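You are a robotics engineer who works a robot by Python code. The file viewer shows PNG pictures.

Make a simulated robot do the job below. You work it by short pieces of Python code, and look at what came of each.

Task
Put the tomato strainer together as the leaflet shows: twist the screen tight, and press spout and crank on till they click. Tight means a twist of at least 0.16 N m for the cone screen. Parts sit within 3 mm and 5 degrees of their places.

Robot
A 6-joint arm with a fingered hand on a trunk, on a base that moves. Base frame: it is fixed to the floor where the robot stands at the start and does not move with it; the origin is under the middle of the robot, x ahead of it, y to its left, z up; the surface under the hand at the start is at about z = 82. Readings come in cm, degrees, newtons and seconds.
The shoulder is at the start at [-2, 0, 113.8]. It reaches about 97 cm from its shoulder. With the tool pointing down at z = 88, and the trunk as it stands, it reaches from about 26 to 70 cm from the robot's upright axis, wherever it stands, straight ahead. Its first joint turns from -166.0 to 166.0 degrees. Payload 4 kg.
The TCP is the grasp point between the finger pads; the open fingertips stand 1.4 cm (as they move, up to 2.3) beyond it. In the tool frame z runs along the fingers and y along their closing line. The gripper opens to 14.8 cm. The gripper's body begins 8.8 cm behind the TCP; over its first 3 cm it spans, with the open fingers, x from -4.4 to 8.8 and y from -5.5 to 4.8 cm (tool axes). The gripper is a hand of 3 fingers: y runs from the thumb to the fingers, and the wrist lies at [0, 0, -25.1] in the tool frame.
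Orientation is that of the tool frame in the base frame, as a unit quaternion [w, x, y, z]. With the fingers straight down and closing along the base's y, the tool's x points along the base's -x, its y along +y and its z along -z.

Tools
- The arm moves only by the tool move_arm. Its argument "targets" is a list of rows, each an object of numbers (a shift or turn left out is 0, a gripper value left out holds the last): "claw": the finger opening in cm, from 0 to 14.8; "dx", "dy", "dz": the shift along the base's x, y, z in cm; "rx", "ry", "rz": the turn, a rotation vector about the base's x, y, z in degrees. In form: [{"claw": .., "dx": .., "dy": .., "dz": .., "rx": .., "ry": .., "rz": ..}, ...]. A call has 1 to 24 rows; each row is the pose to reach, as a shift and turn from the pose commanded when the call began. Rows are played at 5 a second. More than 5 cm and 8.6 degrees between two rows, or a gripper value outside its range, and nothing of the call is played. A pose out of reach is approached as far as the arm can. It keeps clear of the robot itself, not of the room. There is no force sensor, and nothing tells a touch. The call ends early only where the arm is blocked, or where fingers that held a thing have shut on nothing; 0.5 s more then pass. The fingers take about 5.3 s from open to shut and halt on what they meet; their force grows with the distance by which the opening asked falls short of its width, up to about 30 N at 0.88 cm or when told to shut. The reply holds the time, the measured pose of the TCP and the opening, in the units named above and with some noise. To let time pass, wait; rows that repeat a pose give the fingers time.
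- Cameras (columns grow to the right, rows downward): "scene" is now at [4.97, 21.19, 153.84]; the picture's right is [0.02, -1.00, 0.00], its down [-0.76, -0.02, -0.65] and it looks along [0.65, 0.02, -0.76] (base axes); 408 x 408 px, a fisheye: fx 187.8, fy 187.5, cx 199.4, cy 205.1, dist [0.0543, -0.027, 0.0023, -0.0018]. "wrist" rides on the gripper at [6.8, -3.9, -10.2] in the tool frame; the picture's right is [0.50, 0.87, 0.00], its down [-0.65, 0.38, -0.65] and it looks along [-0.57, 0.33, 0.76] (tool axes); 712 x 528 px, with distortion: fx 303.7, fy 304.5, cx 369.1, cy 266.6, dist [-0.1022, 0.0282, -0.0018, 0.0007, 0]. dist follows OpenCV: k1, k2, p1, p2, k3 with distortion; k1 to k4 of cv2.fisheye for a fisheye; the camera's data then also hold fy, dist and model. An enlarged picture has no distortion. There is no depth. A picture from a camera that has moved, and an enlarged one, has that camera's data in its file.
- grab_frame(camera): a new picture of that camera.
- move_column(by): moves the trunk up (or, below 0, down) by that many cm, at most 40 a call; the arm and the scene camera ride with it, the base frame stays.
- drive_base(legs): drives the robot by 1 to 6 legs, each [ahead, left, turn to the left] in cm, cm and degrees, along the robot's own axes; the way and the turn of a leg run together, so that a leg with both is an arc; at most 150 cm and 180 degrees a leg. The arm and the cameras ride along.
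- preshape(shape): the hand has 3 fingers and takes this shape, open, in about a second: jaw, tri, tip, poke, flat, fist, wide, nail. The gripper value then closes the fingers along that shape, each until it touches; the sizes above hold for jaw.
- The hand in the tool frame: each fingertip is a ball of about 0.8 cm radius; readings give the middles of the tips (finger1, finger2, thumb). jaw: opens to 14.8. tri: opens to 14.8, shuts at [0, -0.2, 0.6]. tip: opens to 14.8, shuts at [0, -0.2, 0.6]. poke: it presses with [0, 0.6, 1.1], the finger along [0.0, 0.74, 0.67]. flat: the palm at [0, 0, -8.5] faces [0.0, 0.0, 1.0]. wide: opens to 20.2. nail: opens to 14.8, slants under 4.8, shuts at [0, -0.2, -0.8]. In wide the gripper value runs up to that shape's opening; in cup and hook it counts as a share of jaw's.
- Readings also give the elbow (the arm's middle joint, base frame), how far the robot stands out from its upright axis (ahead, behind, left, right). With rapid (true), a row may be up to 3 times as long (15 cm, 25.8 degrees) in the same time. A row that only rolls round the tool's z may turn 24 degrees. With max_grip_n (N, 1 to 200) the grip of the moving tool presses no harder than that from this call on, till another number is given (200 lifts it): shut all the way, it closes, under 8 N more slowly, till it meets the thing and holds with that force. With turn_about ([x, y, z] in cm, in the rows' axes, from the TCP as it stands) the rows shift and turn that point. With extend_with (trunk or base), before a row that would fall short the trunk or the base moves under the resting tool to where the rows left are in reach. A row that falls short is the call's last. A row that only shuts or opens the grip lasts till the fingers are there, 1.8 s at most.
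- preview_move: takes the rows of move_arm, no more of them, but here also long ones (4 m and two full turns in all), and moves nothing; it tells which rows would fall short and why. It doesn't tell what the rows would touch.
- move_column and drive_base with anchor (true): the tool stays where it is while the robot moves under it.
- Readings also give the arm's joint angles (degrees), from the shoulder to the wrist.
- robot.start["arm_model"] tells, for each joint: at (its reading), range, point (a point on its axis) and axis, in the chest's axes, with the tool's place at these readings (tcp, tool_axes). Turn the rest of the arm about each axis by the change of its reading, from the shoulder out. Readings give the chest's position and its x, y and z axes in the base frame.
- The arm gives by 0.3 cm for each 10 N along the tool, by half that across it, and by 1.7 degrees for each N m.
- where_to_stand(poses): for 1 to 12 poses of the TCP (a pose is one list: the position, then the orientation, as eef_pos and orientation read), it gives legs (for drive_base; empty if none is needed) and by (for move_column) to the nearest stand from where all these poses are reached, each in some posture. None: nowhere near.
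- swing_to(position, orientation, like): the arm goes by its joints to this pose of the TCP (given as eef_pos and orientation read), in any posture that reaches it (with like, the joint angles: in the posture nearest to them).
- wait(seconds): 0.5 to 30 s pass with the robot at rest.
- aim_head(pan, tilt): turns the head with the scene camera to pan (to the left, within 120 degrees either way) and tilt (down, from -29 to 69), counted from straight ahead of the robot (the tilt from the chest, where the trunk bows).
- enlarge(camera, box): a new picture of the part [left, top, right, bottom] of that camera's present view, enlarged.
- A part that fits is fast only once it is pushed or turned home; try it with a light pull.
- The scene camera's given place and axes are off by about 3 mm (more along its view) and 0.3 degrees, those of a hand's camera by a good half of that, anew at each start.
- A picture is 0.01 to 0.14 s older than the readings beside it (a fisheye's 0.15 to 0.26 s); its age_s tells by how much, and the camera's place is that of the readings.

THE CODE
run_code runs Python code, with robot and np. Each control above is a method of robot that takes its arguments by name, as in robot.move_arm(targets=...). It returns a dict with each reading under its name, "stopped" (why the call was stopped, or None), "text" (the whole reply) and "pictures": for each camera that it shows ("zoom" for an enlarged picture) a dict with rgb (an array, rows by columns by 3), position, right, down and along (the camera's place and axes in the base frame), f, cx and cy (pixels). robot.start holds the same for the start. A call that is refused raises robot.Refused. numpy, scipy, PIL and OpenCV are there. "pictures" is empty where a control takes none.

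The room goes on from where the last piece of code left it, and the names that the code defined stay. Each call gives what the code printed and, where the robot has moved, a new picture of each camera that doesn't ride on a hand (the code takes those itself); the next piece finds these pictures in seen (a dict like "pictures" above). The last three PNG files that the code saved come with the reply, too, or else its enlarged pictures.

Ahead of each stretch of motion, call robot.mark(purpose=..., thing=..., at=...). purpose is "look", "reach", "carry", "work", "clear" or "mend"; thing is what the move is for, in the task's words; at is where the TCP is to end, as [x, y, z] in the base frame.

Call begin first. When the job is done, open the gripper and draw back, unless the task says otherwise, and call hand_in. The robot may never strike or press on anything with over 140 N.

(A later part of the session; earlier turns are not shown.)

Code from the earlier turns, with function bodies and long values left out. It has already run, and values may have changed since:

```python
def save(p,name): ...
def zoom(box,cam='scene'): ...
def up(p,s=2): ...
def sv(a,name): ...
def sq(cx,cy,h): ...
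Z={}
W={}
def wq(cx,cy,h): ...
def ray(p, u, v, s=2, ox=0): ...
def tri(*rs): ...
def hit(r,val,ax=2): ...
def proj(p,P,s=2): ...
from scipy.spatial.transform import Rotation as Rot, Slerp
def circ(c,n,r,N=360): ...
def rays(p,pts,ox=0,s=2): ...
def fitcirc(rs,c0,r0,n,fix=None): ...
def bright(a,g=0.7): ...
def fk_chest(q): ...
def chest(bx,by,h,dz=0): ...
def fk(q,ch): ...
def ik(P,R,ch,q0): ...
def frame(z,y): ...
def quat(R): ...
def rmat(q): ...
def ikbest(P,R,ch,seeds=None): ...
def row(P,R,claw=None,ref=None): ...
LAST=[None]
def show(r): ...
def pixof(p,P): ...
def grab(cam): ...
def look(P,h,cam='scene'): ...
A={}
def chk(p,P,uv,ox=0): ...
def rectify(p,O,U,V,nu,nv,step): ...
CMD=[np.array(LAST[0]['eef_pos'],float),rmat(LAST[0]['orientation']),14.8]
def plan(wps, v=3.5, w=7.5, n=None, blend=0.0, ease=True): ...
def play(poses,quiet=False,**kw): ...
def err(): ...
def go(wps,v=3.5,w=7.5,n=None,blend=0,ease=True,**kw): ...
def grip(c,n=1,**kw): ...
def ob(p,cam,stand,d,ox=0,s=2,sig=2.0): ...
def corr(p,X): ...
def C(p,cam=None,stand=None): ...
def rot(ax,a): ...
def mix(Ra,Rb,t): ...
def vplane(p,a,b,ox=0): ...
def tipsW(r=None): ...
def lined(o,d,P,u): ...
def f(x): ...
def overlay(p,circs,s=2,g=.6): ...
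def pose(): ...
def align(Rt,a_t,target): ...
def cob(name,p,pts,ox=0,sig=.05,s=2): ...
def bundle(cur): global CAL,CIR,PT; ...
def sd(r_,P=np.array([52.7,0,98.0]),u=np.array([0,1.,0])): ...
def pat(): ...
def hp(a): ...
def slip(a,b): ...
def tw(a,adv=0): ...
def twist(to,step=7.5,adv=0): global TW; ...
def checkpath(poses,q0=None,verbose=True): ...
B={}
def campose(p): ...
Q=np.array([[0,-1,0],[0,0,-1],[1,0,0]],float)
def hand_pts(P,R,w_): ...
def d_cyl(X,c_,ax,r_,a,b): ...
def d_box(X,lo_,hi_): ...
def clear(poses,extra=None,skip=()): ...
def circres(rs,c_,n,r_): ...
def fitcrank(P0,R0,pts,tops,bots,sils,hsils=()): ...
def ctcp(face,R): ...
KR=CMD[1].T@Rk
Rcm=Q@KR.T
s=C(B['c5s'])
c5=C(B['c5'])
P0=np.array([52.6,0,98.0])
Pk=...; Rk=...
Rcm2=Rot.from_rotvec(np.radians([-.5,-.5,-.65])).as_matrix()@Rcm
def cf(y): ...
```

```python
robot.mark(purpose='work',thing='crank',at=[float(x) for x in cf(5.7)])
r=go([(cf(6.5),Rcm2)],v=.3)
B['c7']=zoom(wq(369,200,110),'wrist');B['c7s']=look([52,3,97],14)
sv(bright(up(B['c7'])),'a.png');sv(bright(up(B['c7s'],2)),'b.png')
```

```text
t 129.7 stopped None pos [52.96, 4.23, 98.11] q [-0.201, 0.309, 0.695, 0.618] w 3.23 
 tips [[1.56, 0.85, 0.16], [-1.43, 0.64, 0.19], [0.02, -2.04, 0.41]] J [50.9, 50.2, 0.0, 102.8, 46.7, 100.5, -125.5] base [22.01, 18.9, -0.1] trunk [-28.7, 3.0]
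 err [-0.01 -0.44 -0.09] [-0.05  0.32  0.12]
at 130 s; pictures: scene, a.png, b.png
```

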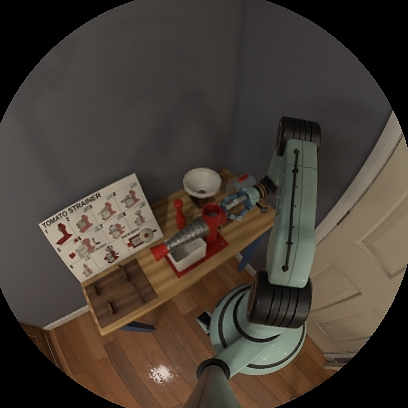

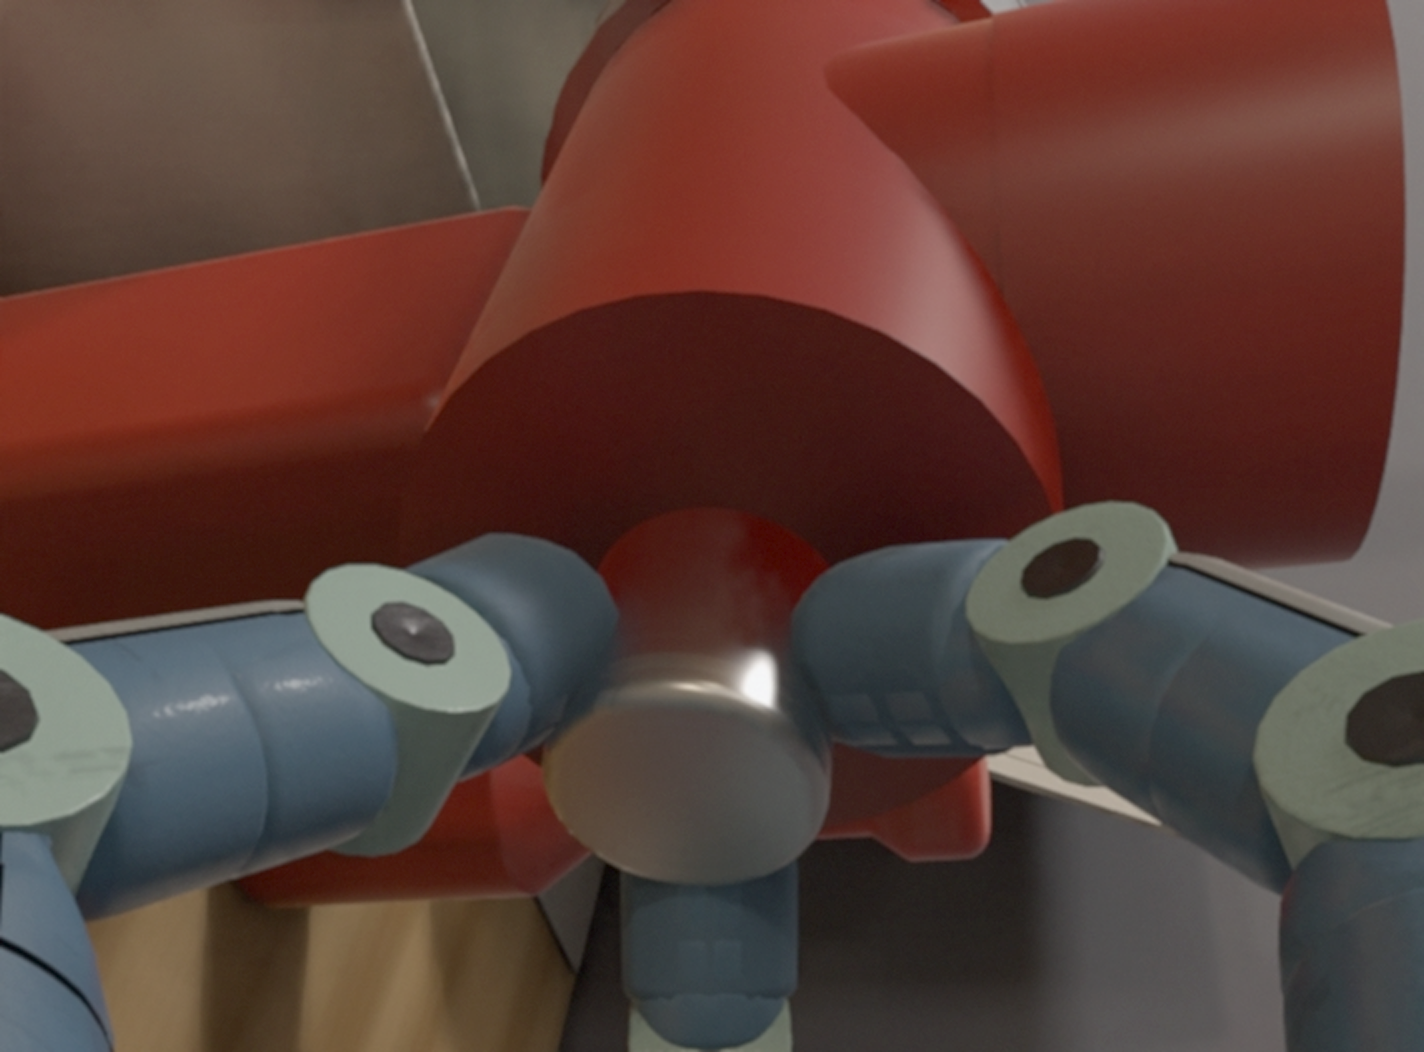

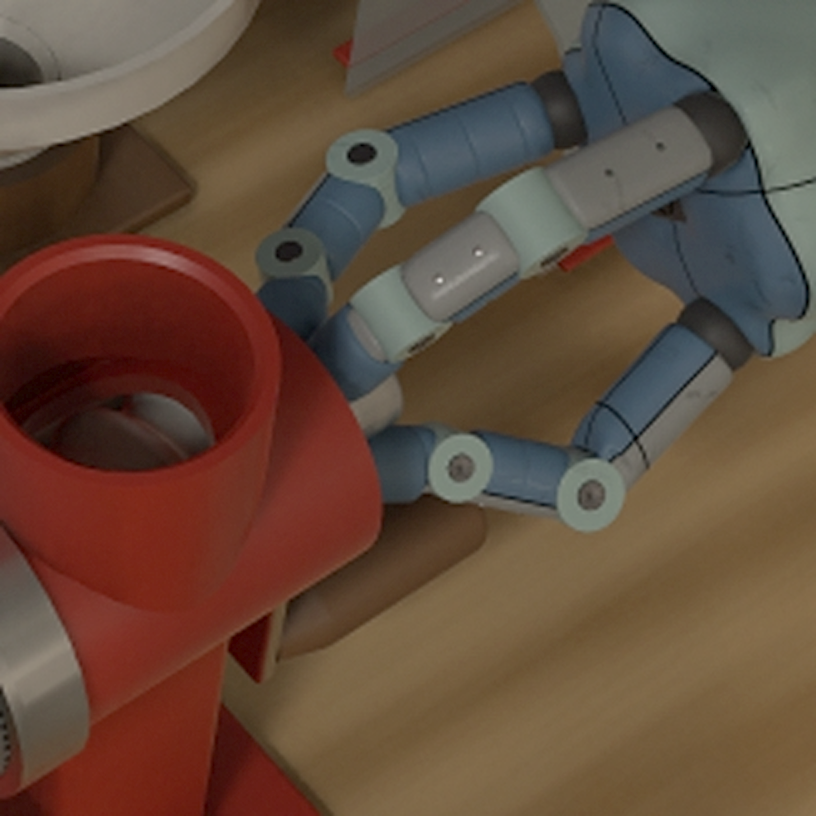

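```python
c7=C(B['c7'])
bk=fitcirc(rays(c7,[(430,425),(490,358),(580,308),(700,291),(830,313),(940,368),(1020,450),(1048,505),(900,805)]),[52.65,5.97,98],3.35,[0,1,0],fix=[3]);print(bk)
print('hub face',fitcirc(rays(c7,[(603,565),(645,522),(708,507),(780,524),(830,567)]),[bk[0][0]-.03,5.8,bk[0][2]-.04],1.31,[0,1,0],fix=[0,2]),'top',fitcirc(rays(c7,[(545,770),(610,860),(700,884),(795,855),(830,785)]),[bk[0][0]-.03,3.3,bk[0][2]-.04],1.29,[0,1,0],fix=[0,2]))
def thr(p): return bright(rectify(C(p),[55.7,13,100.7],[0,-1,0],[-1,0,0],450,450,.0133),.5)
sv(np.hstack([thr(B['c5s']),thr(B['c6s']),thr(B['c7s'])]),'a.png')
```

```text
(array([52.59,  6.19, 98.07,  3.35]), 0.011)
hub face (array([52.56,  6.1 , 98.03,  1.25]), 0.022) top (array([52.56,  3.6 , 98.03,  1.3 ]), 0.055)
at 130 s; pictures: a.png
```

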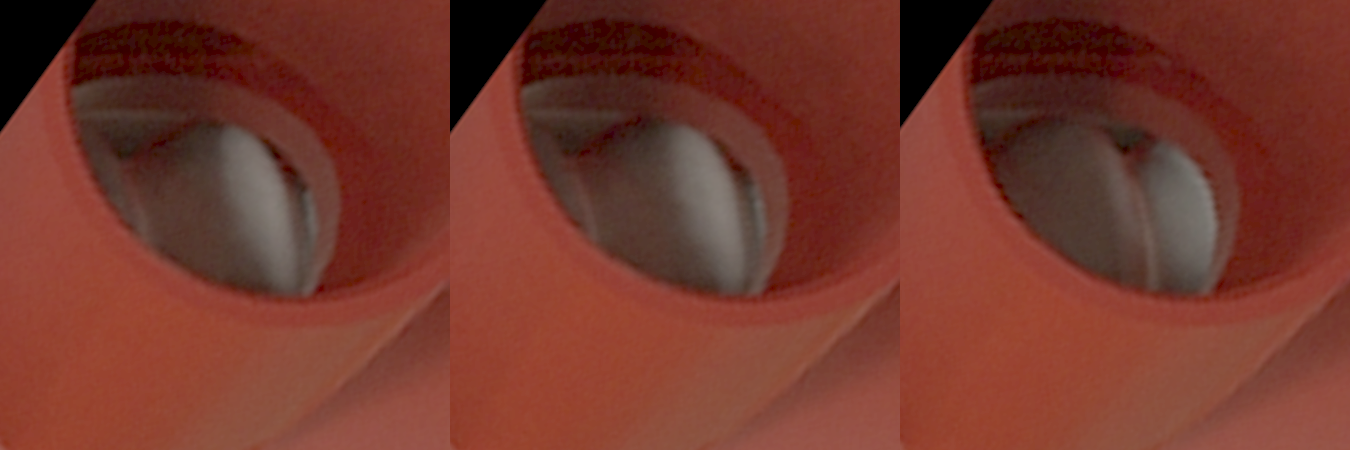

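```python
r=go([(cf(6.95),Rcm2)],n=2)
B['c8s']=look([52,3,97],14)
r=go([(cf(5.6),Rcm2)],n=4)
B['c9']=zoom(wq(369,200,110),'wrist');B['c9s']=look([52,3,97],14)
sv(np.hstack([thr(B['c7s']),thr(B['c8s']),thr(B['c9s'])]),'a.png');sv(bright(up(B['c9'])),'b.png')
```

```text
t 130.6 stopped None pos [52.9, 4.27, 98.07] q [-0.199, 0.308, 0.695, 0.618] w 3.35 
 tips [[1.35, 0.68, 0.19], [-1.31, 0.63, 0.24], [0.03, -2.01, 0.31]] J [50.8, 50.0, 0.0, 103.2, 46.7, 100.3, -125.7] base [22.01, 18.89, -0.1] trunk [-28.7, 3.0]
 err [-0.07 -0.85 -0.13] [-0.09  0.09  0.05]
t 131.9 stopped None pos [52.99, 3.66, 98.15] q [-0.199, 0.308, 0.695, 0.619] w 3.29 
 tips [[1.54, 0.73, 0.15], [-1.47, 0.56, 0.32], [0.03, -2.01, 0.31]] J [51.3, 50.6, 0.0, 101.9, 46.4, 101.1, -125.3] base [22.01, 18.91, -0.1] trunk [-28.7, 3.0]
 err [ 0.02 -0.11 -0.05] [-0.02  0.05  0.03]
at 132 s; pictures: scene, a.png, b.png
```

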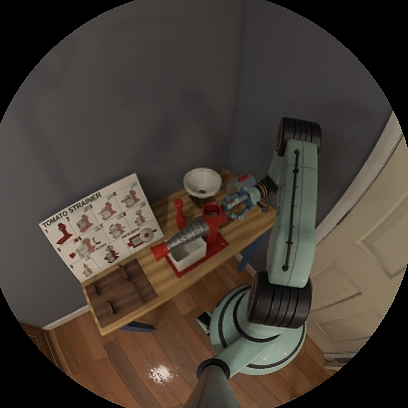

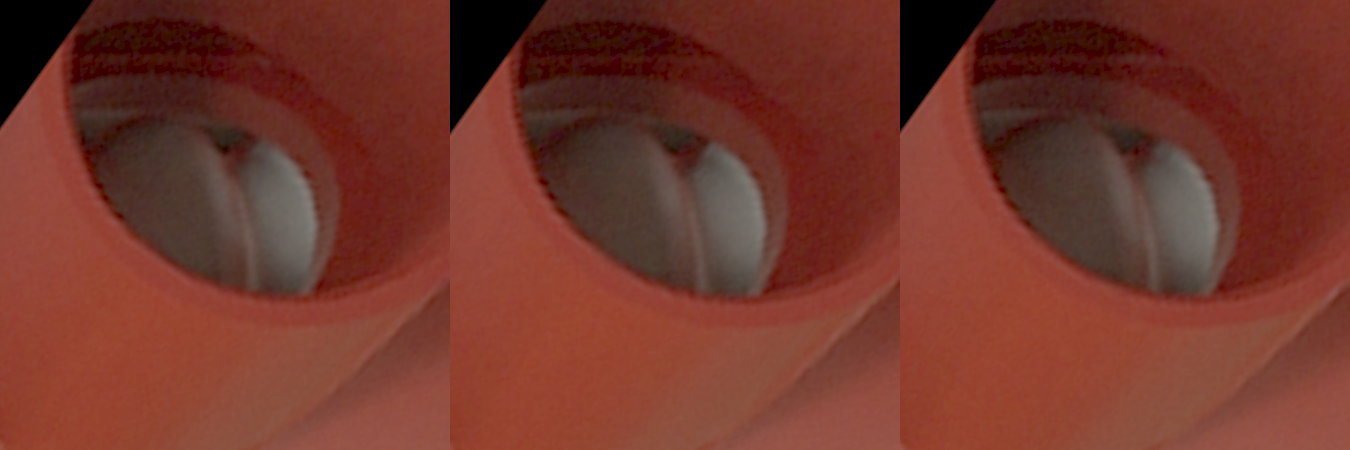

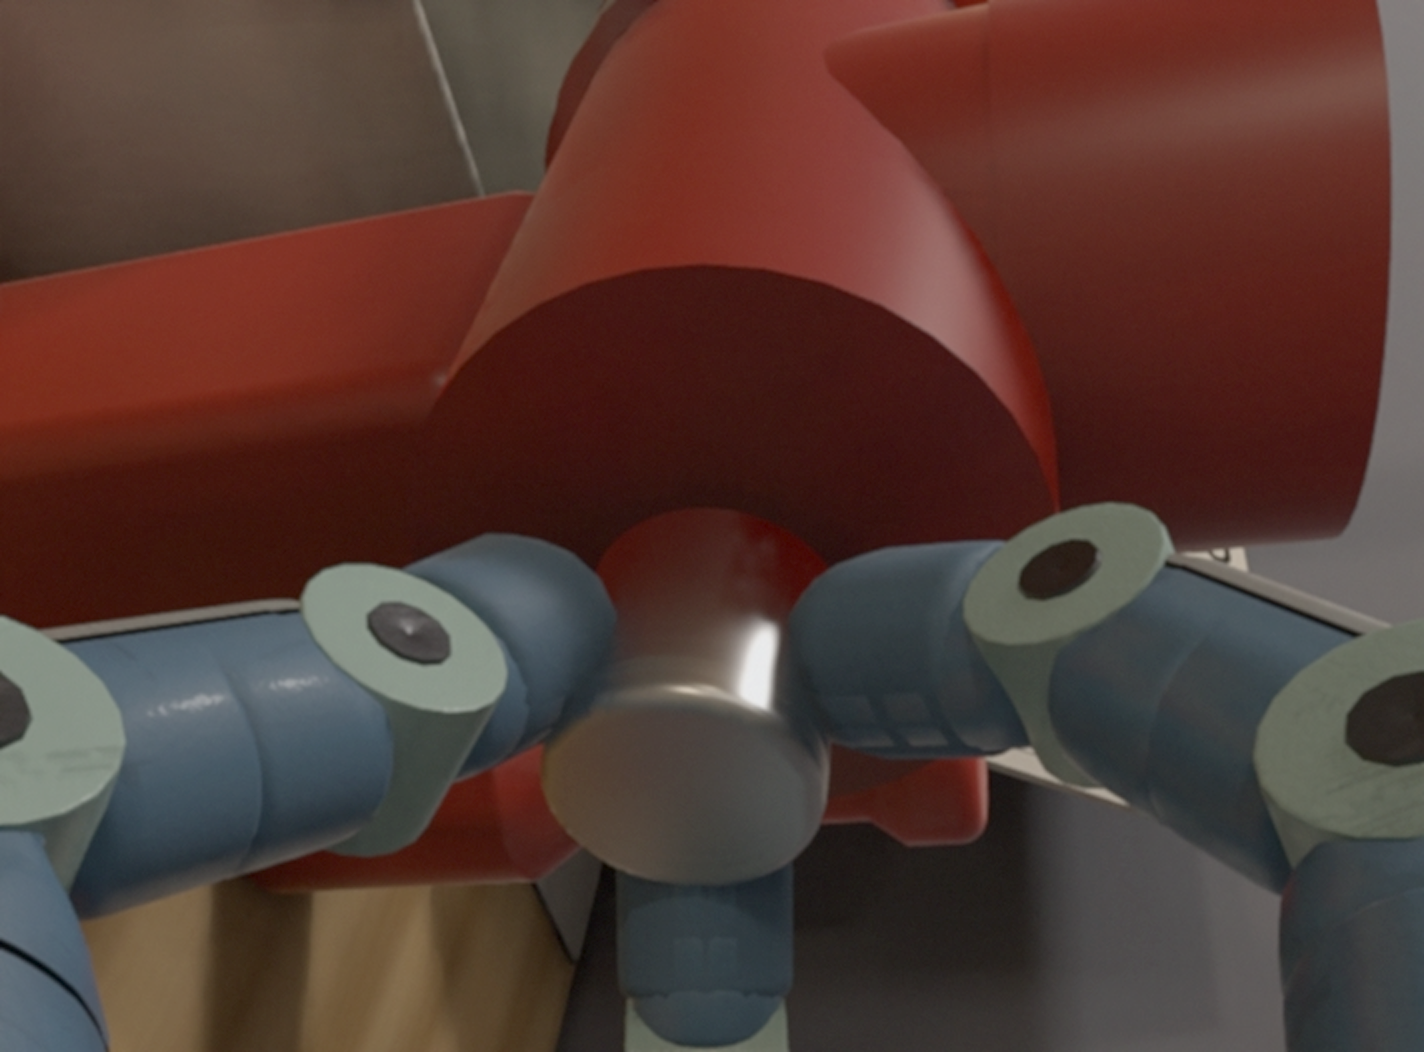

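```python
robot.mark(purpose='mend',thing='auger and crank',at=[float(x) for x in cf(5.2)])
def cant(y,a):
    piv=np.array([52.74,y-1.05,97.95]);Qx=rot('x',-a);return (piv+Qx@(cf(y)-piv),Qx@Rcm2,0.0)
r=play([cant(5.85,0),cant(6.0,2),cant(6.0,5),cant(6.0,8),cant(5.95,9.5),cant(5.75,9.5),cant(5.55,9.5),cant(5.35,9.5),cant(5.15,9.5)])
B['c10']=zoom(wq(369,200,110),'wrist');B['c10s']=look([52,3,97],14)
sv(np.hstack([thr(B['c6s']),thr(B['c9s']),thr(B['c10s'])]),'a.png');sv(bright(up(B['c10'],1.5)),'b.png');sv(bright(up(B['c10s'])),'c.png')
```

```text
t 134.2 stopped None pos [52.93, 3.37, 98.35] q [-0.174, 0.322, 0.741, 0.563] w 3.29 
 tips [[1.54, 0.73, 0.15], [-1.36, 0.64, 0.38], [0.0, -2.03, 0.39]] J [51.3, 45.1, 0.0, 104.5, 44.7, 94.4, -124.5] base [22.01, 18.91, -0.1] trunk [-28.7, 3.0]
 err [-0.04 -0.    0.02] [ 0.55 -0.01  0.04]
at 134 s; pictures: scene, a.png, b.png, c.png
```

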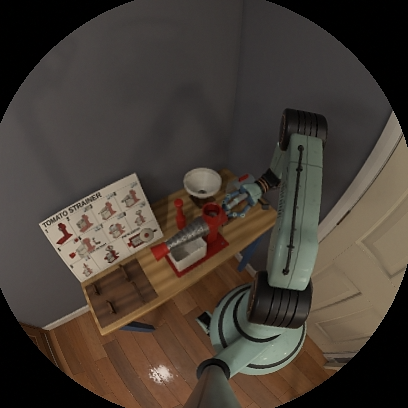

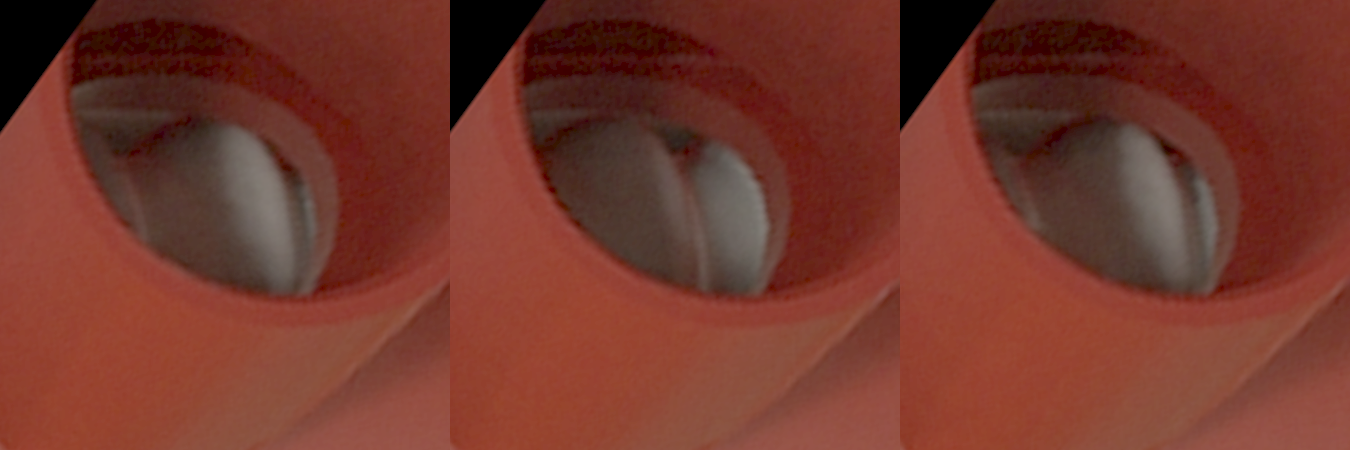

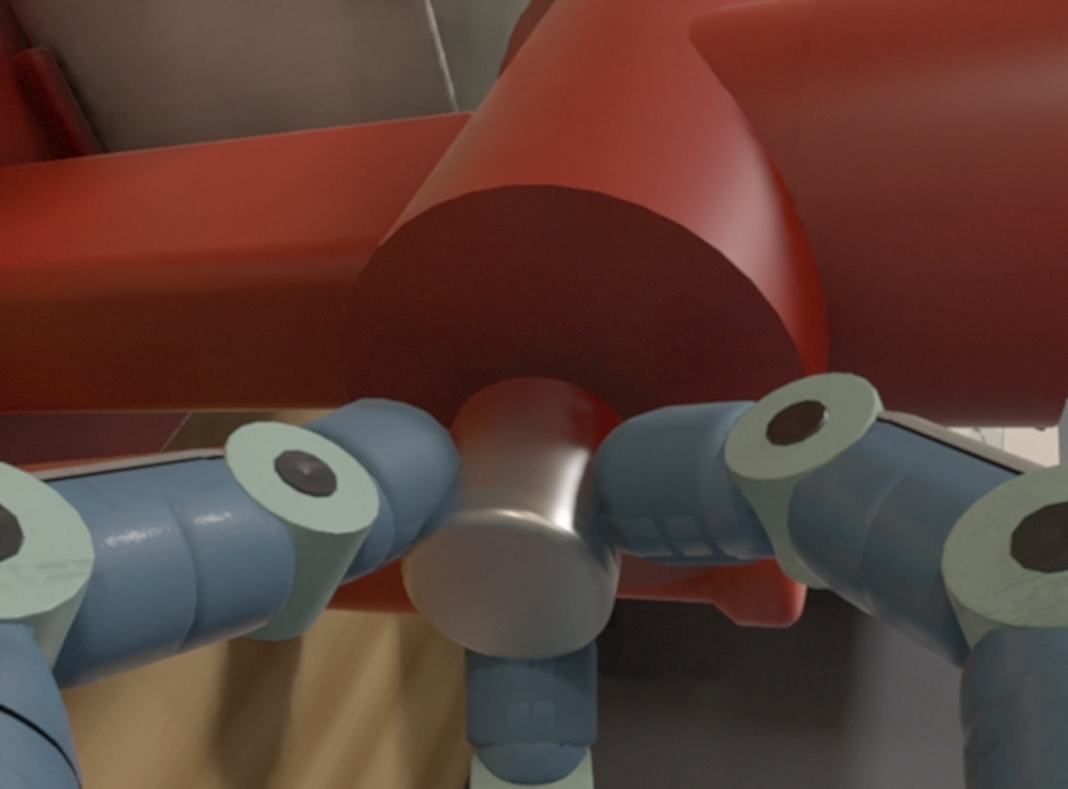

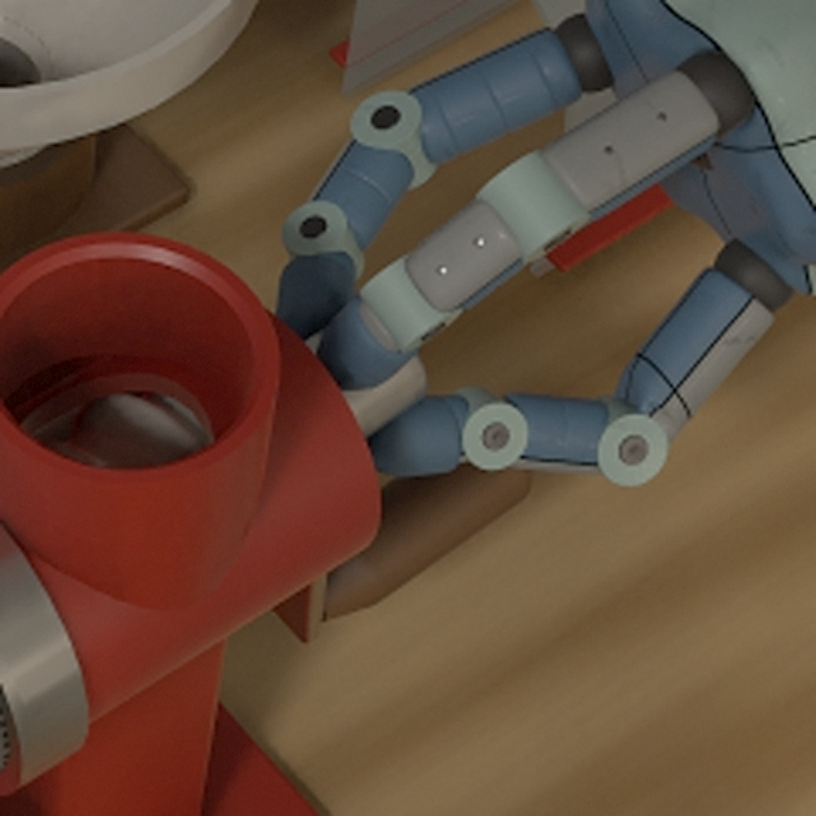

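```python
import inspect
print(CMD)
print(pose())
print(LAST[0]['text'])
print(list(B.keys())); print(list(Z.keys())); print(list(A.keys())); print(list(W.keys()))
p=grab('wrist'); sv(up(p),'w.png')
p=grab('scene'); sv(up(p),'s.png')
```

```text
[array([52.97,  3.37, 98.33]), array([[-0.73,  0.67,  0.11],
       [ 0.29,  0.17,  0.94],
       [ 0.62,  0.72, -0.31]]), 0.0]
(array([52.93,  3.37, 98.35]), array([[-0.73,  0.67,  0.1 ],
       [ 0.28,  0.16,  0.95],
       [ 0.62,  0.72, -0.31]]))
t: 134.2
eef_pos: [52.93, 3.37, 98.35]
orientation: [-0.174, 0.322, 0.741, 0.563]
gripper_width: 3.29
shape: jaw
fingertips: [[1.54, 0.73, 0.15], [-1.36, 0.64, 0.38], [0.0, -2.03, 0.39]]
joint angles: [51.3, 45.1, 0.0, 104.5, 44.7, 94.4, -124.5]
elbow: [40.74, -4.16, 135.21]
joints allow a turn about the tool's z of: [290.0, -40.0]
trunk travel left (down, up): [-28.7, 3.0]
robot x, y, heading: [22.01, 18.91, -0.1]
stands out: [36.8, 26.9, 35.7, 44.0]
chest position: [16.9, 18.66, 114.23]
chest axes: [[0.993, 0.0014, -0.1181], [-0.0014, 1.0, -0.0002], [0.1181, 0.0004, 0.993]]
head pan, tilt: [-35.0, 51.9]
['body', 'right', 'crank', 'w', 'wsp', 'wsh', 'p1', 'p1s', 'p2', 'p2s', 'p3', 'p4', 'p5', 'p6', 'p7', 'c1', 'c1s', 'c2', 'c2s', 'c3', 'c3s', 'c3w', 'c4', 'c4s', 'c4w', 'c4j', 'c5', 'c5s', 'c6', 'c6s', 'c7', 'c7s', 'c8s', 'c9', 'c9s', 'c10', 'c10s']
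['left', 'base', 'tub', 'right', 'hop', 'crank', 'floor', 'wristj', 'corner', 'floorL', 'shaft', 'hand', 'nose', 'atip', 'ribs', 'barrel', 'guard', 'top']
['rack', 'tub', 'plate', 'w', 'wleaf', 'wauger', 't1', 't1z', 't1s', 't2', 't2s', 't3', 't3s', 't4', 't4z', 't4s', 't5z', 't5s', 't6z', 't6s', 'a1', 'a1z', 'a1s', 'a1t', 'a1c', 'a1n', 'a1cs', 'a1g', 'a2z', 'a3z', 'a3s', 'a4z', 'a4s', 'a5z', 'a5s', 'a5', 'a6z', 'a7z', 'a7s', 'a8z', 'a8s', 'a8c', 'a9z', 'a9s', 'a10z', 'a10s', 's1', 's1z', 's1s', 's1n', 's2z', 's3z', 's4z', 's4s', 's5z', 's5s', 's6z', 's6s', 's7s', 's8s', 's9s', 's10s', 's11s', 'd1']
['body', 'tub', 'left', 'right', 'hop', 'shaft']
at 134 s; pictures: w.png, s.png
```

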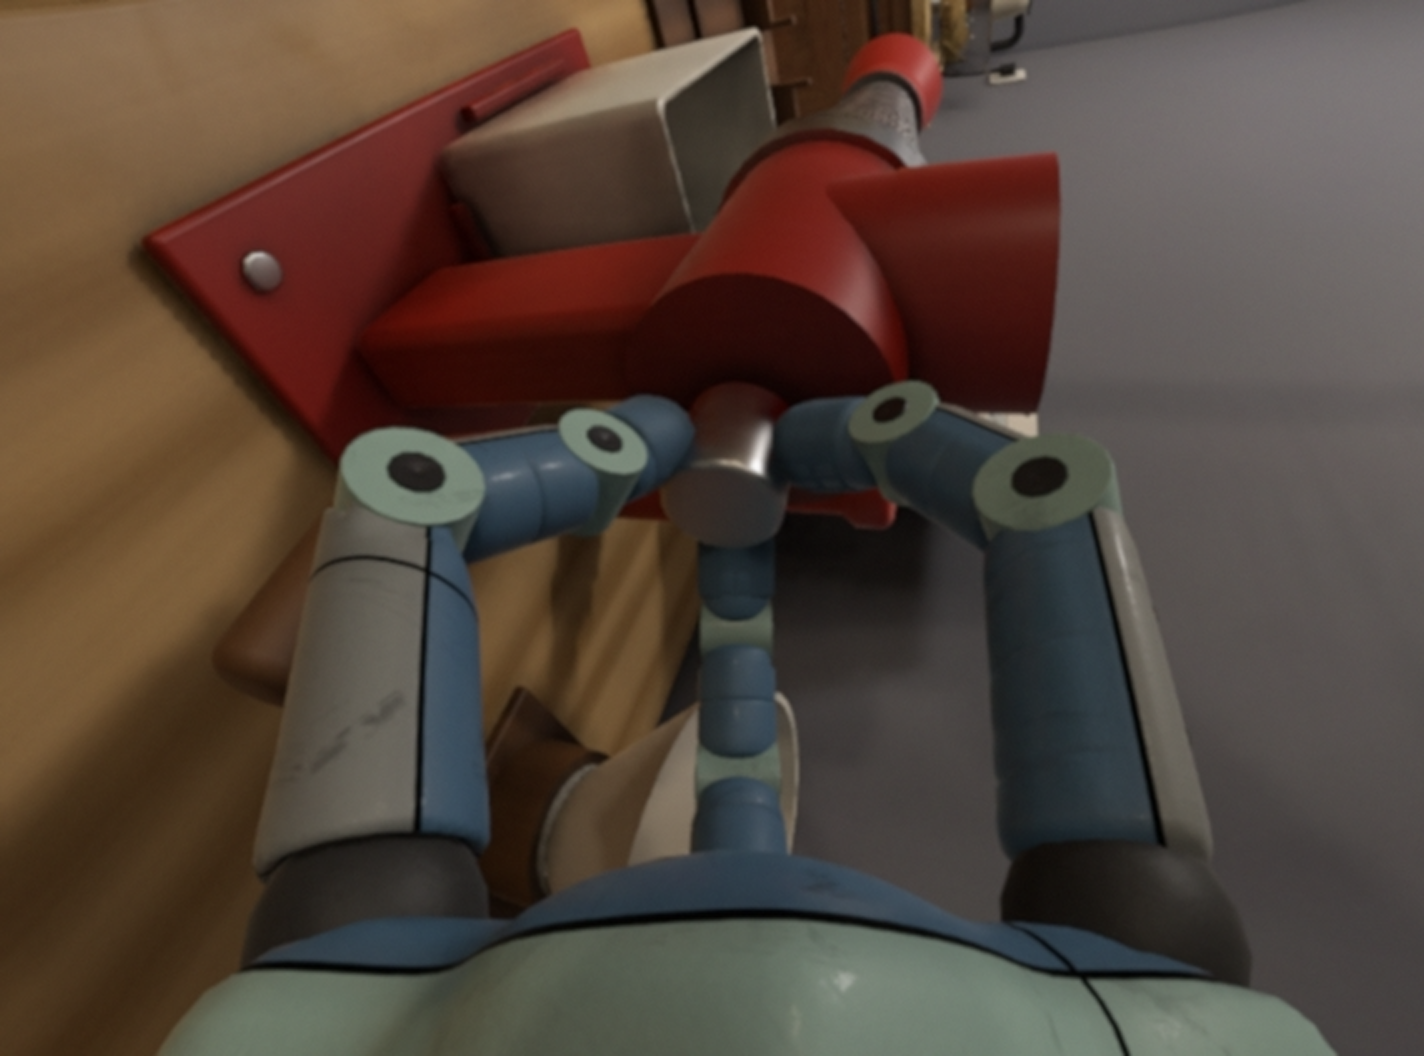

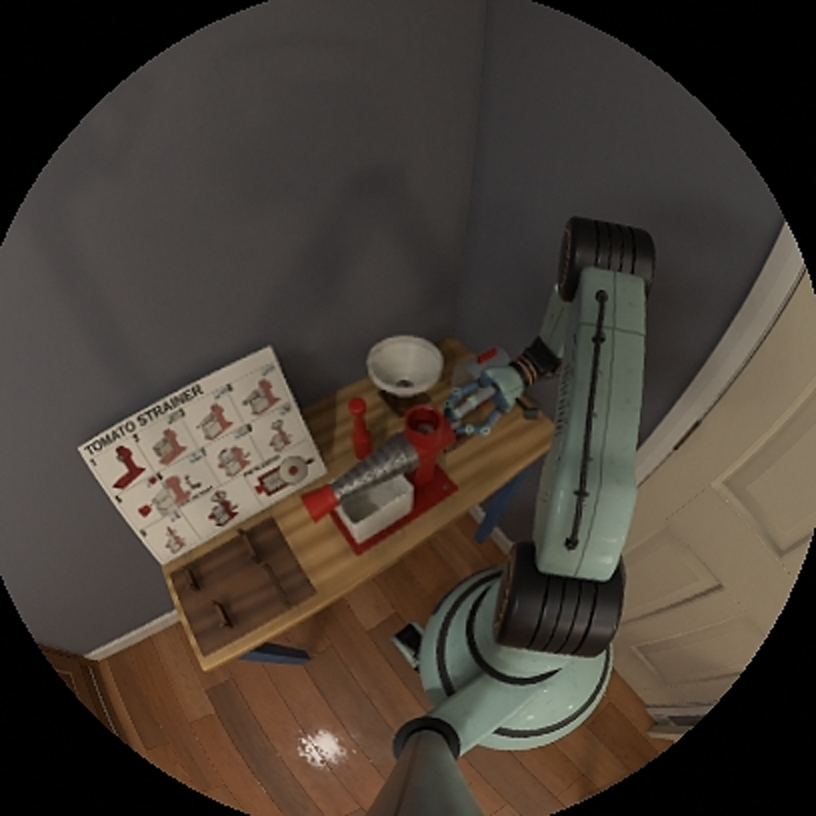

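```python
p=zoom([36,165,166,295],'scene'); sv(up(p,3),'l.png')
p=zoom([100,200,164,264],'scene'); sv(up(p,3),'l2.png')
sv(np.hstack([up(W['shaft']),]),'l3.png')
```

```text
at 134 s; pictures: l.png, l2.png, l3.png
```

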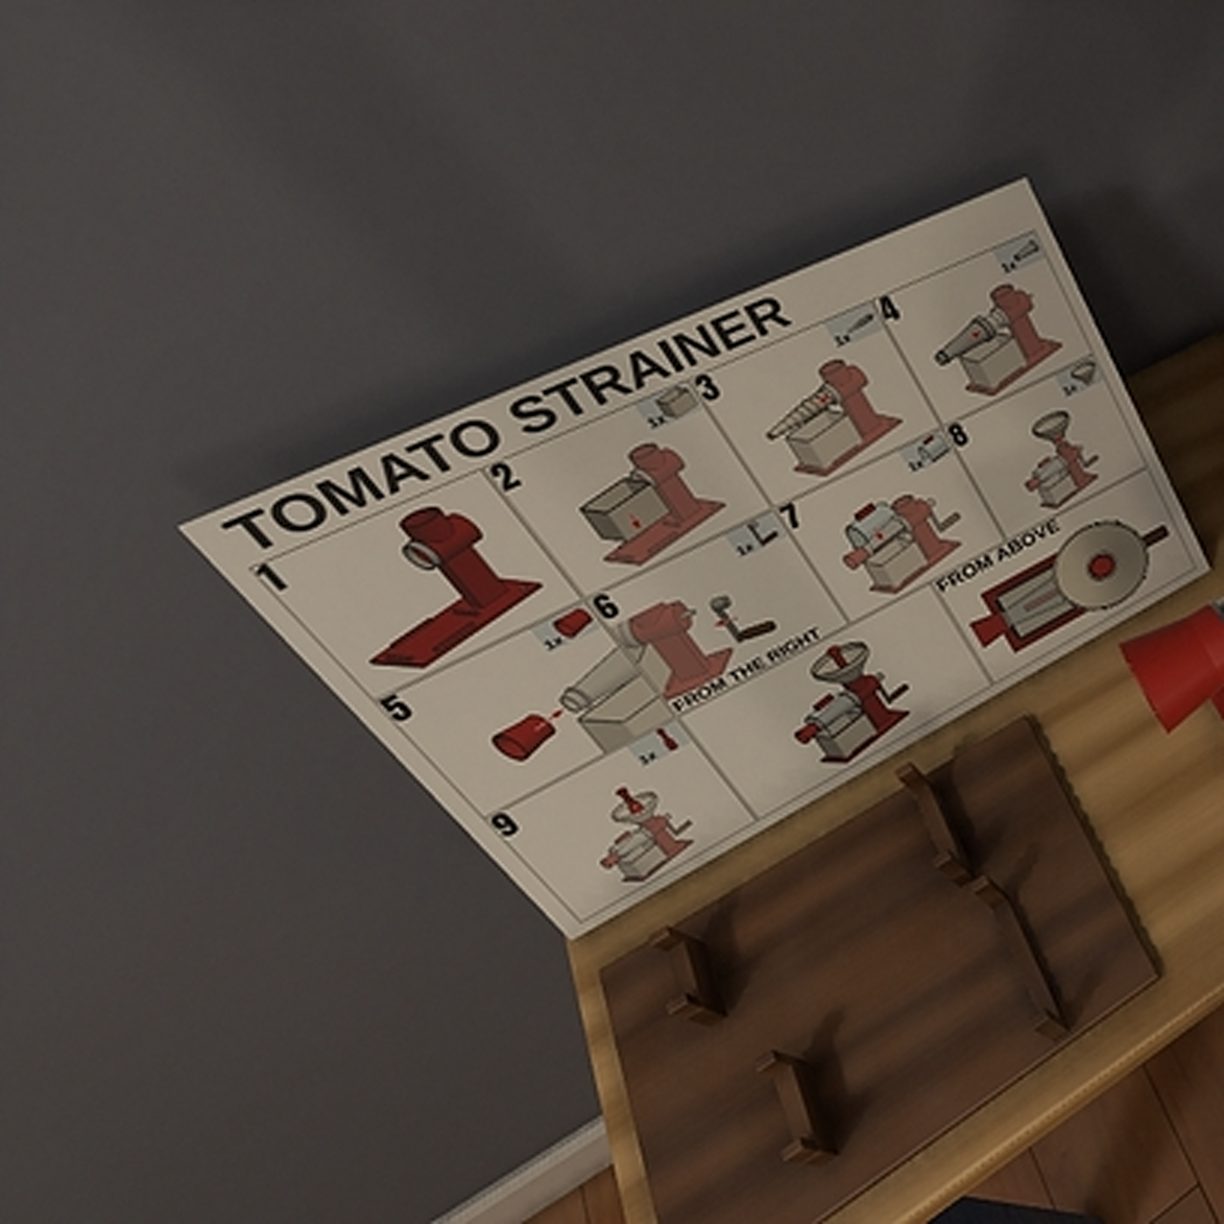

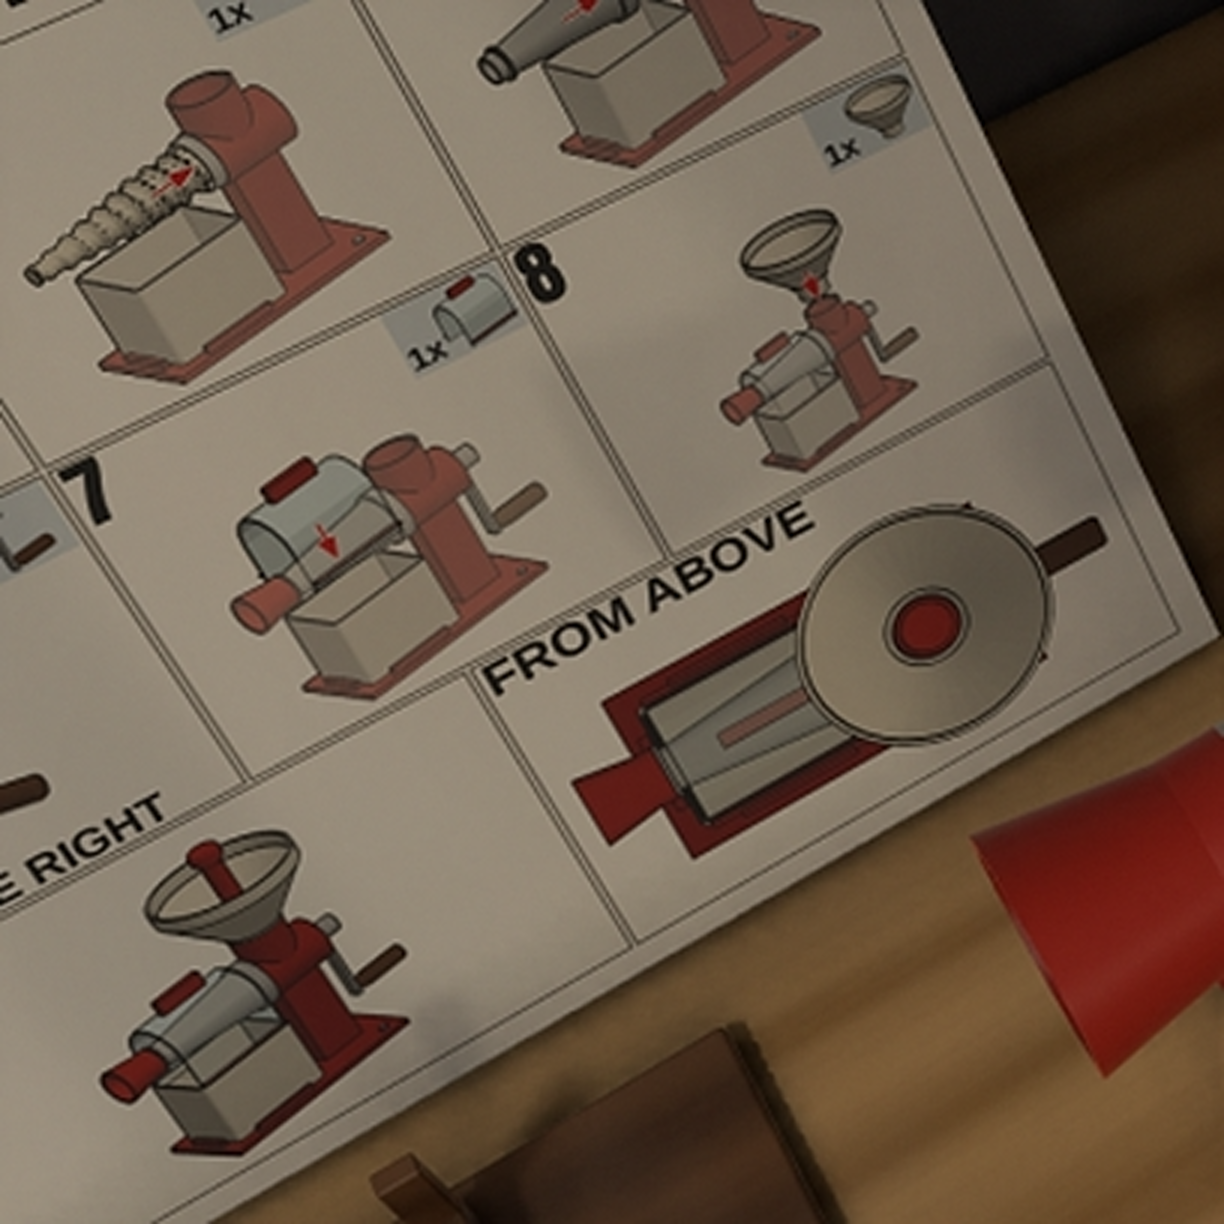

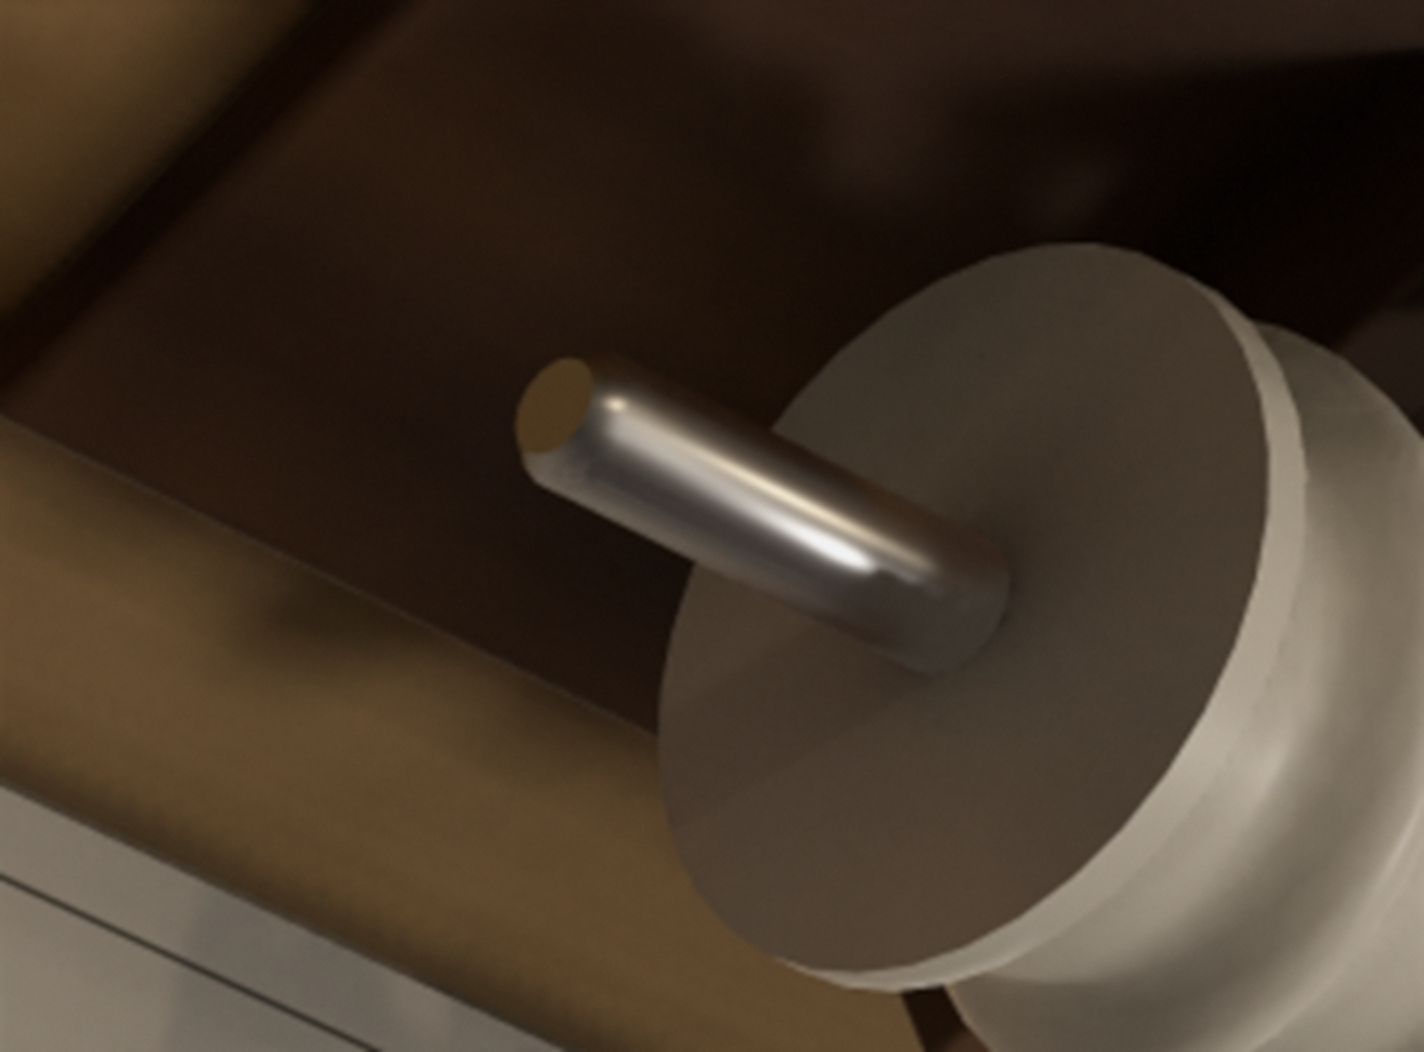

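```python
for k in ['c4','c5','c6','c7','c9','c10','c4s','c5s','c6s','c7s','c8s','c9s','c10s','c4w','c4j','c3w']:
    try: print(k,B[k]['rgb'].shape,B[k]['f'],np.round(B[k]['position'],2))
    except Exception as e: print(k,type(B[k]))
sv(np.vstack([np.hstack([bright(B[k]['rgb'],.6) for k in ks]) for ks in (['c4','c5'],['c6','c7'],['c9','c10'])]),'a.png')
sv(np.vstack([np.hstack([bright(B[k]['rgb'],.6) for k in ks]) for ks in (['c4s','c5s','c6s'],['c7s','c8s','c9s'])]),'b.png')
```

```text
c4 (526, 712, 3) 691.5 [ 40.91  -6.89 101.76]
c5 (526, 712, 3) 691.5 [ 44.41  -7.87 101.45]
c6 (526, 712, 3) 691.5 [ 44.26  -6.1  101.36]
c7 (526, 712, 3) 691.5 [ 44.2   -4.81 101.4 ]
c9 (526, 712, 3) 691.5 [ 44.35  -5.2  101.49]
c10 (526, 712, 3) 691.5 [ 44.4   -5.04 102.87]
c4s (408, 408, 3) 1522.0 [ 25.24  35.24 153.5 ]
c5s (408, 408, 3) 1522.0 [ 25.24  35.25 153.5 ]
c6s (408, 408, 3) 1522.0 [ 25.22  35.25 153.5 ]
c7s (408, 408, 3) 1522.0 [ 25.2   35.1  153.52]
c8s (408, 408, 3) 1522.0 [ 25.21  34.98 153.53]
c9s (408, 408, 3) 1522.0 [ 25.23  35.26 153.5 ]
c10s (408, 408, 3) 1522.0 [ 25.19  35.29 153.5 ]
c4w (528, 712, 3) 303.7 [ 40.91  -6.89 101.76]
c4j (408, 408, 3) 1265.7 [ 25.24  35.24 153.5 ]
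c3w (526, 712, 3) 563.2 [60.08 48.72 93.73]
at 134 s; pictures: a.png, b.png
```

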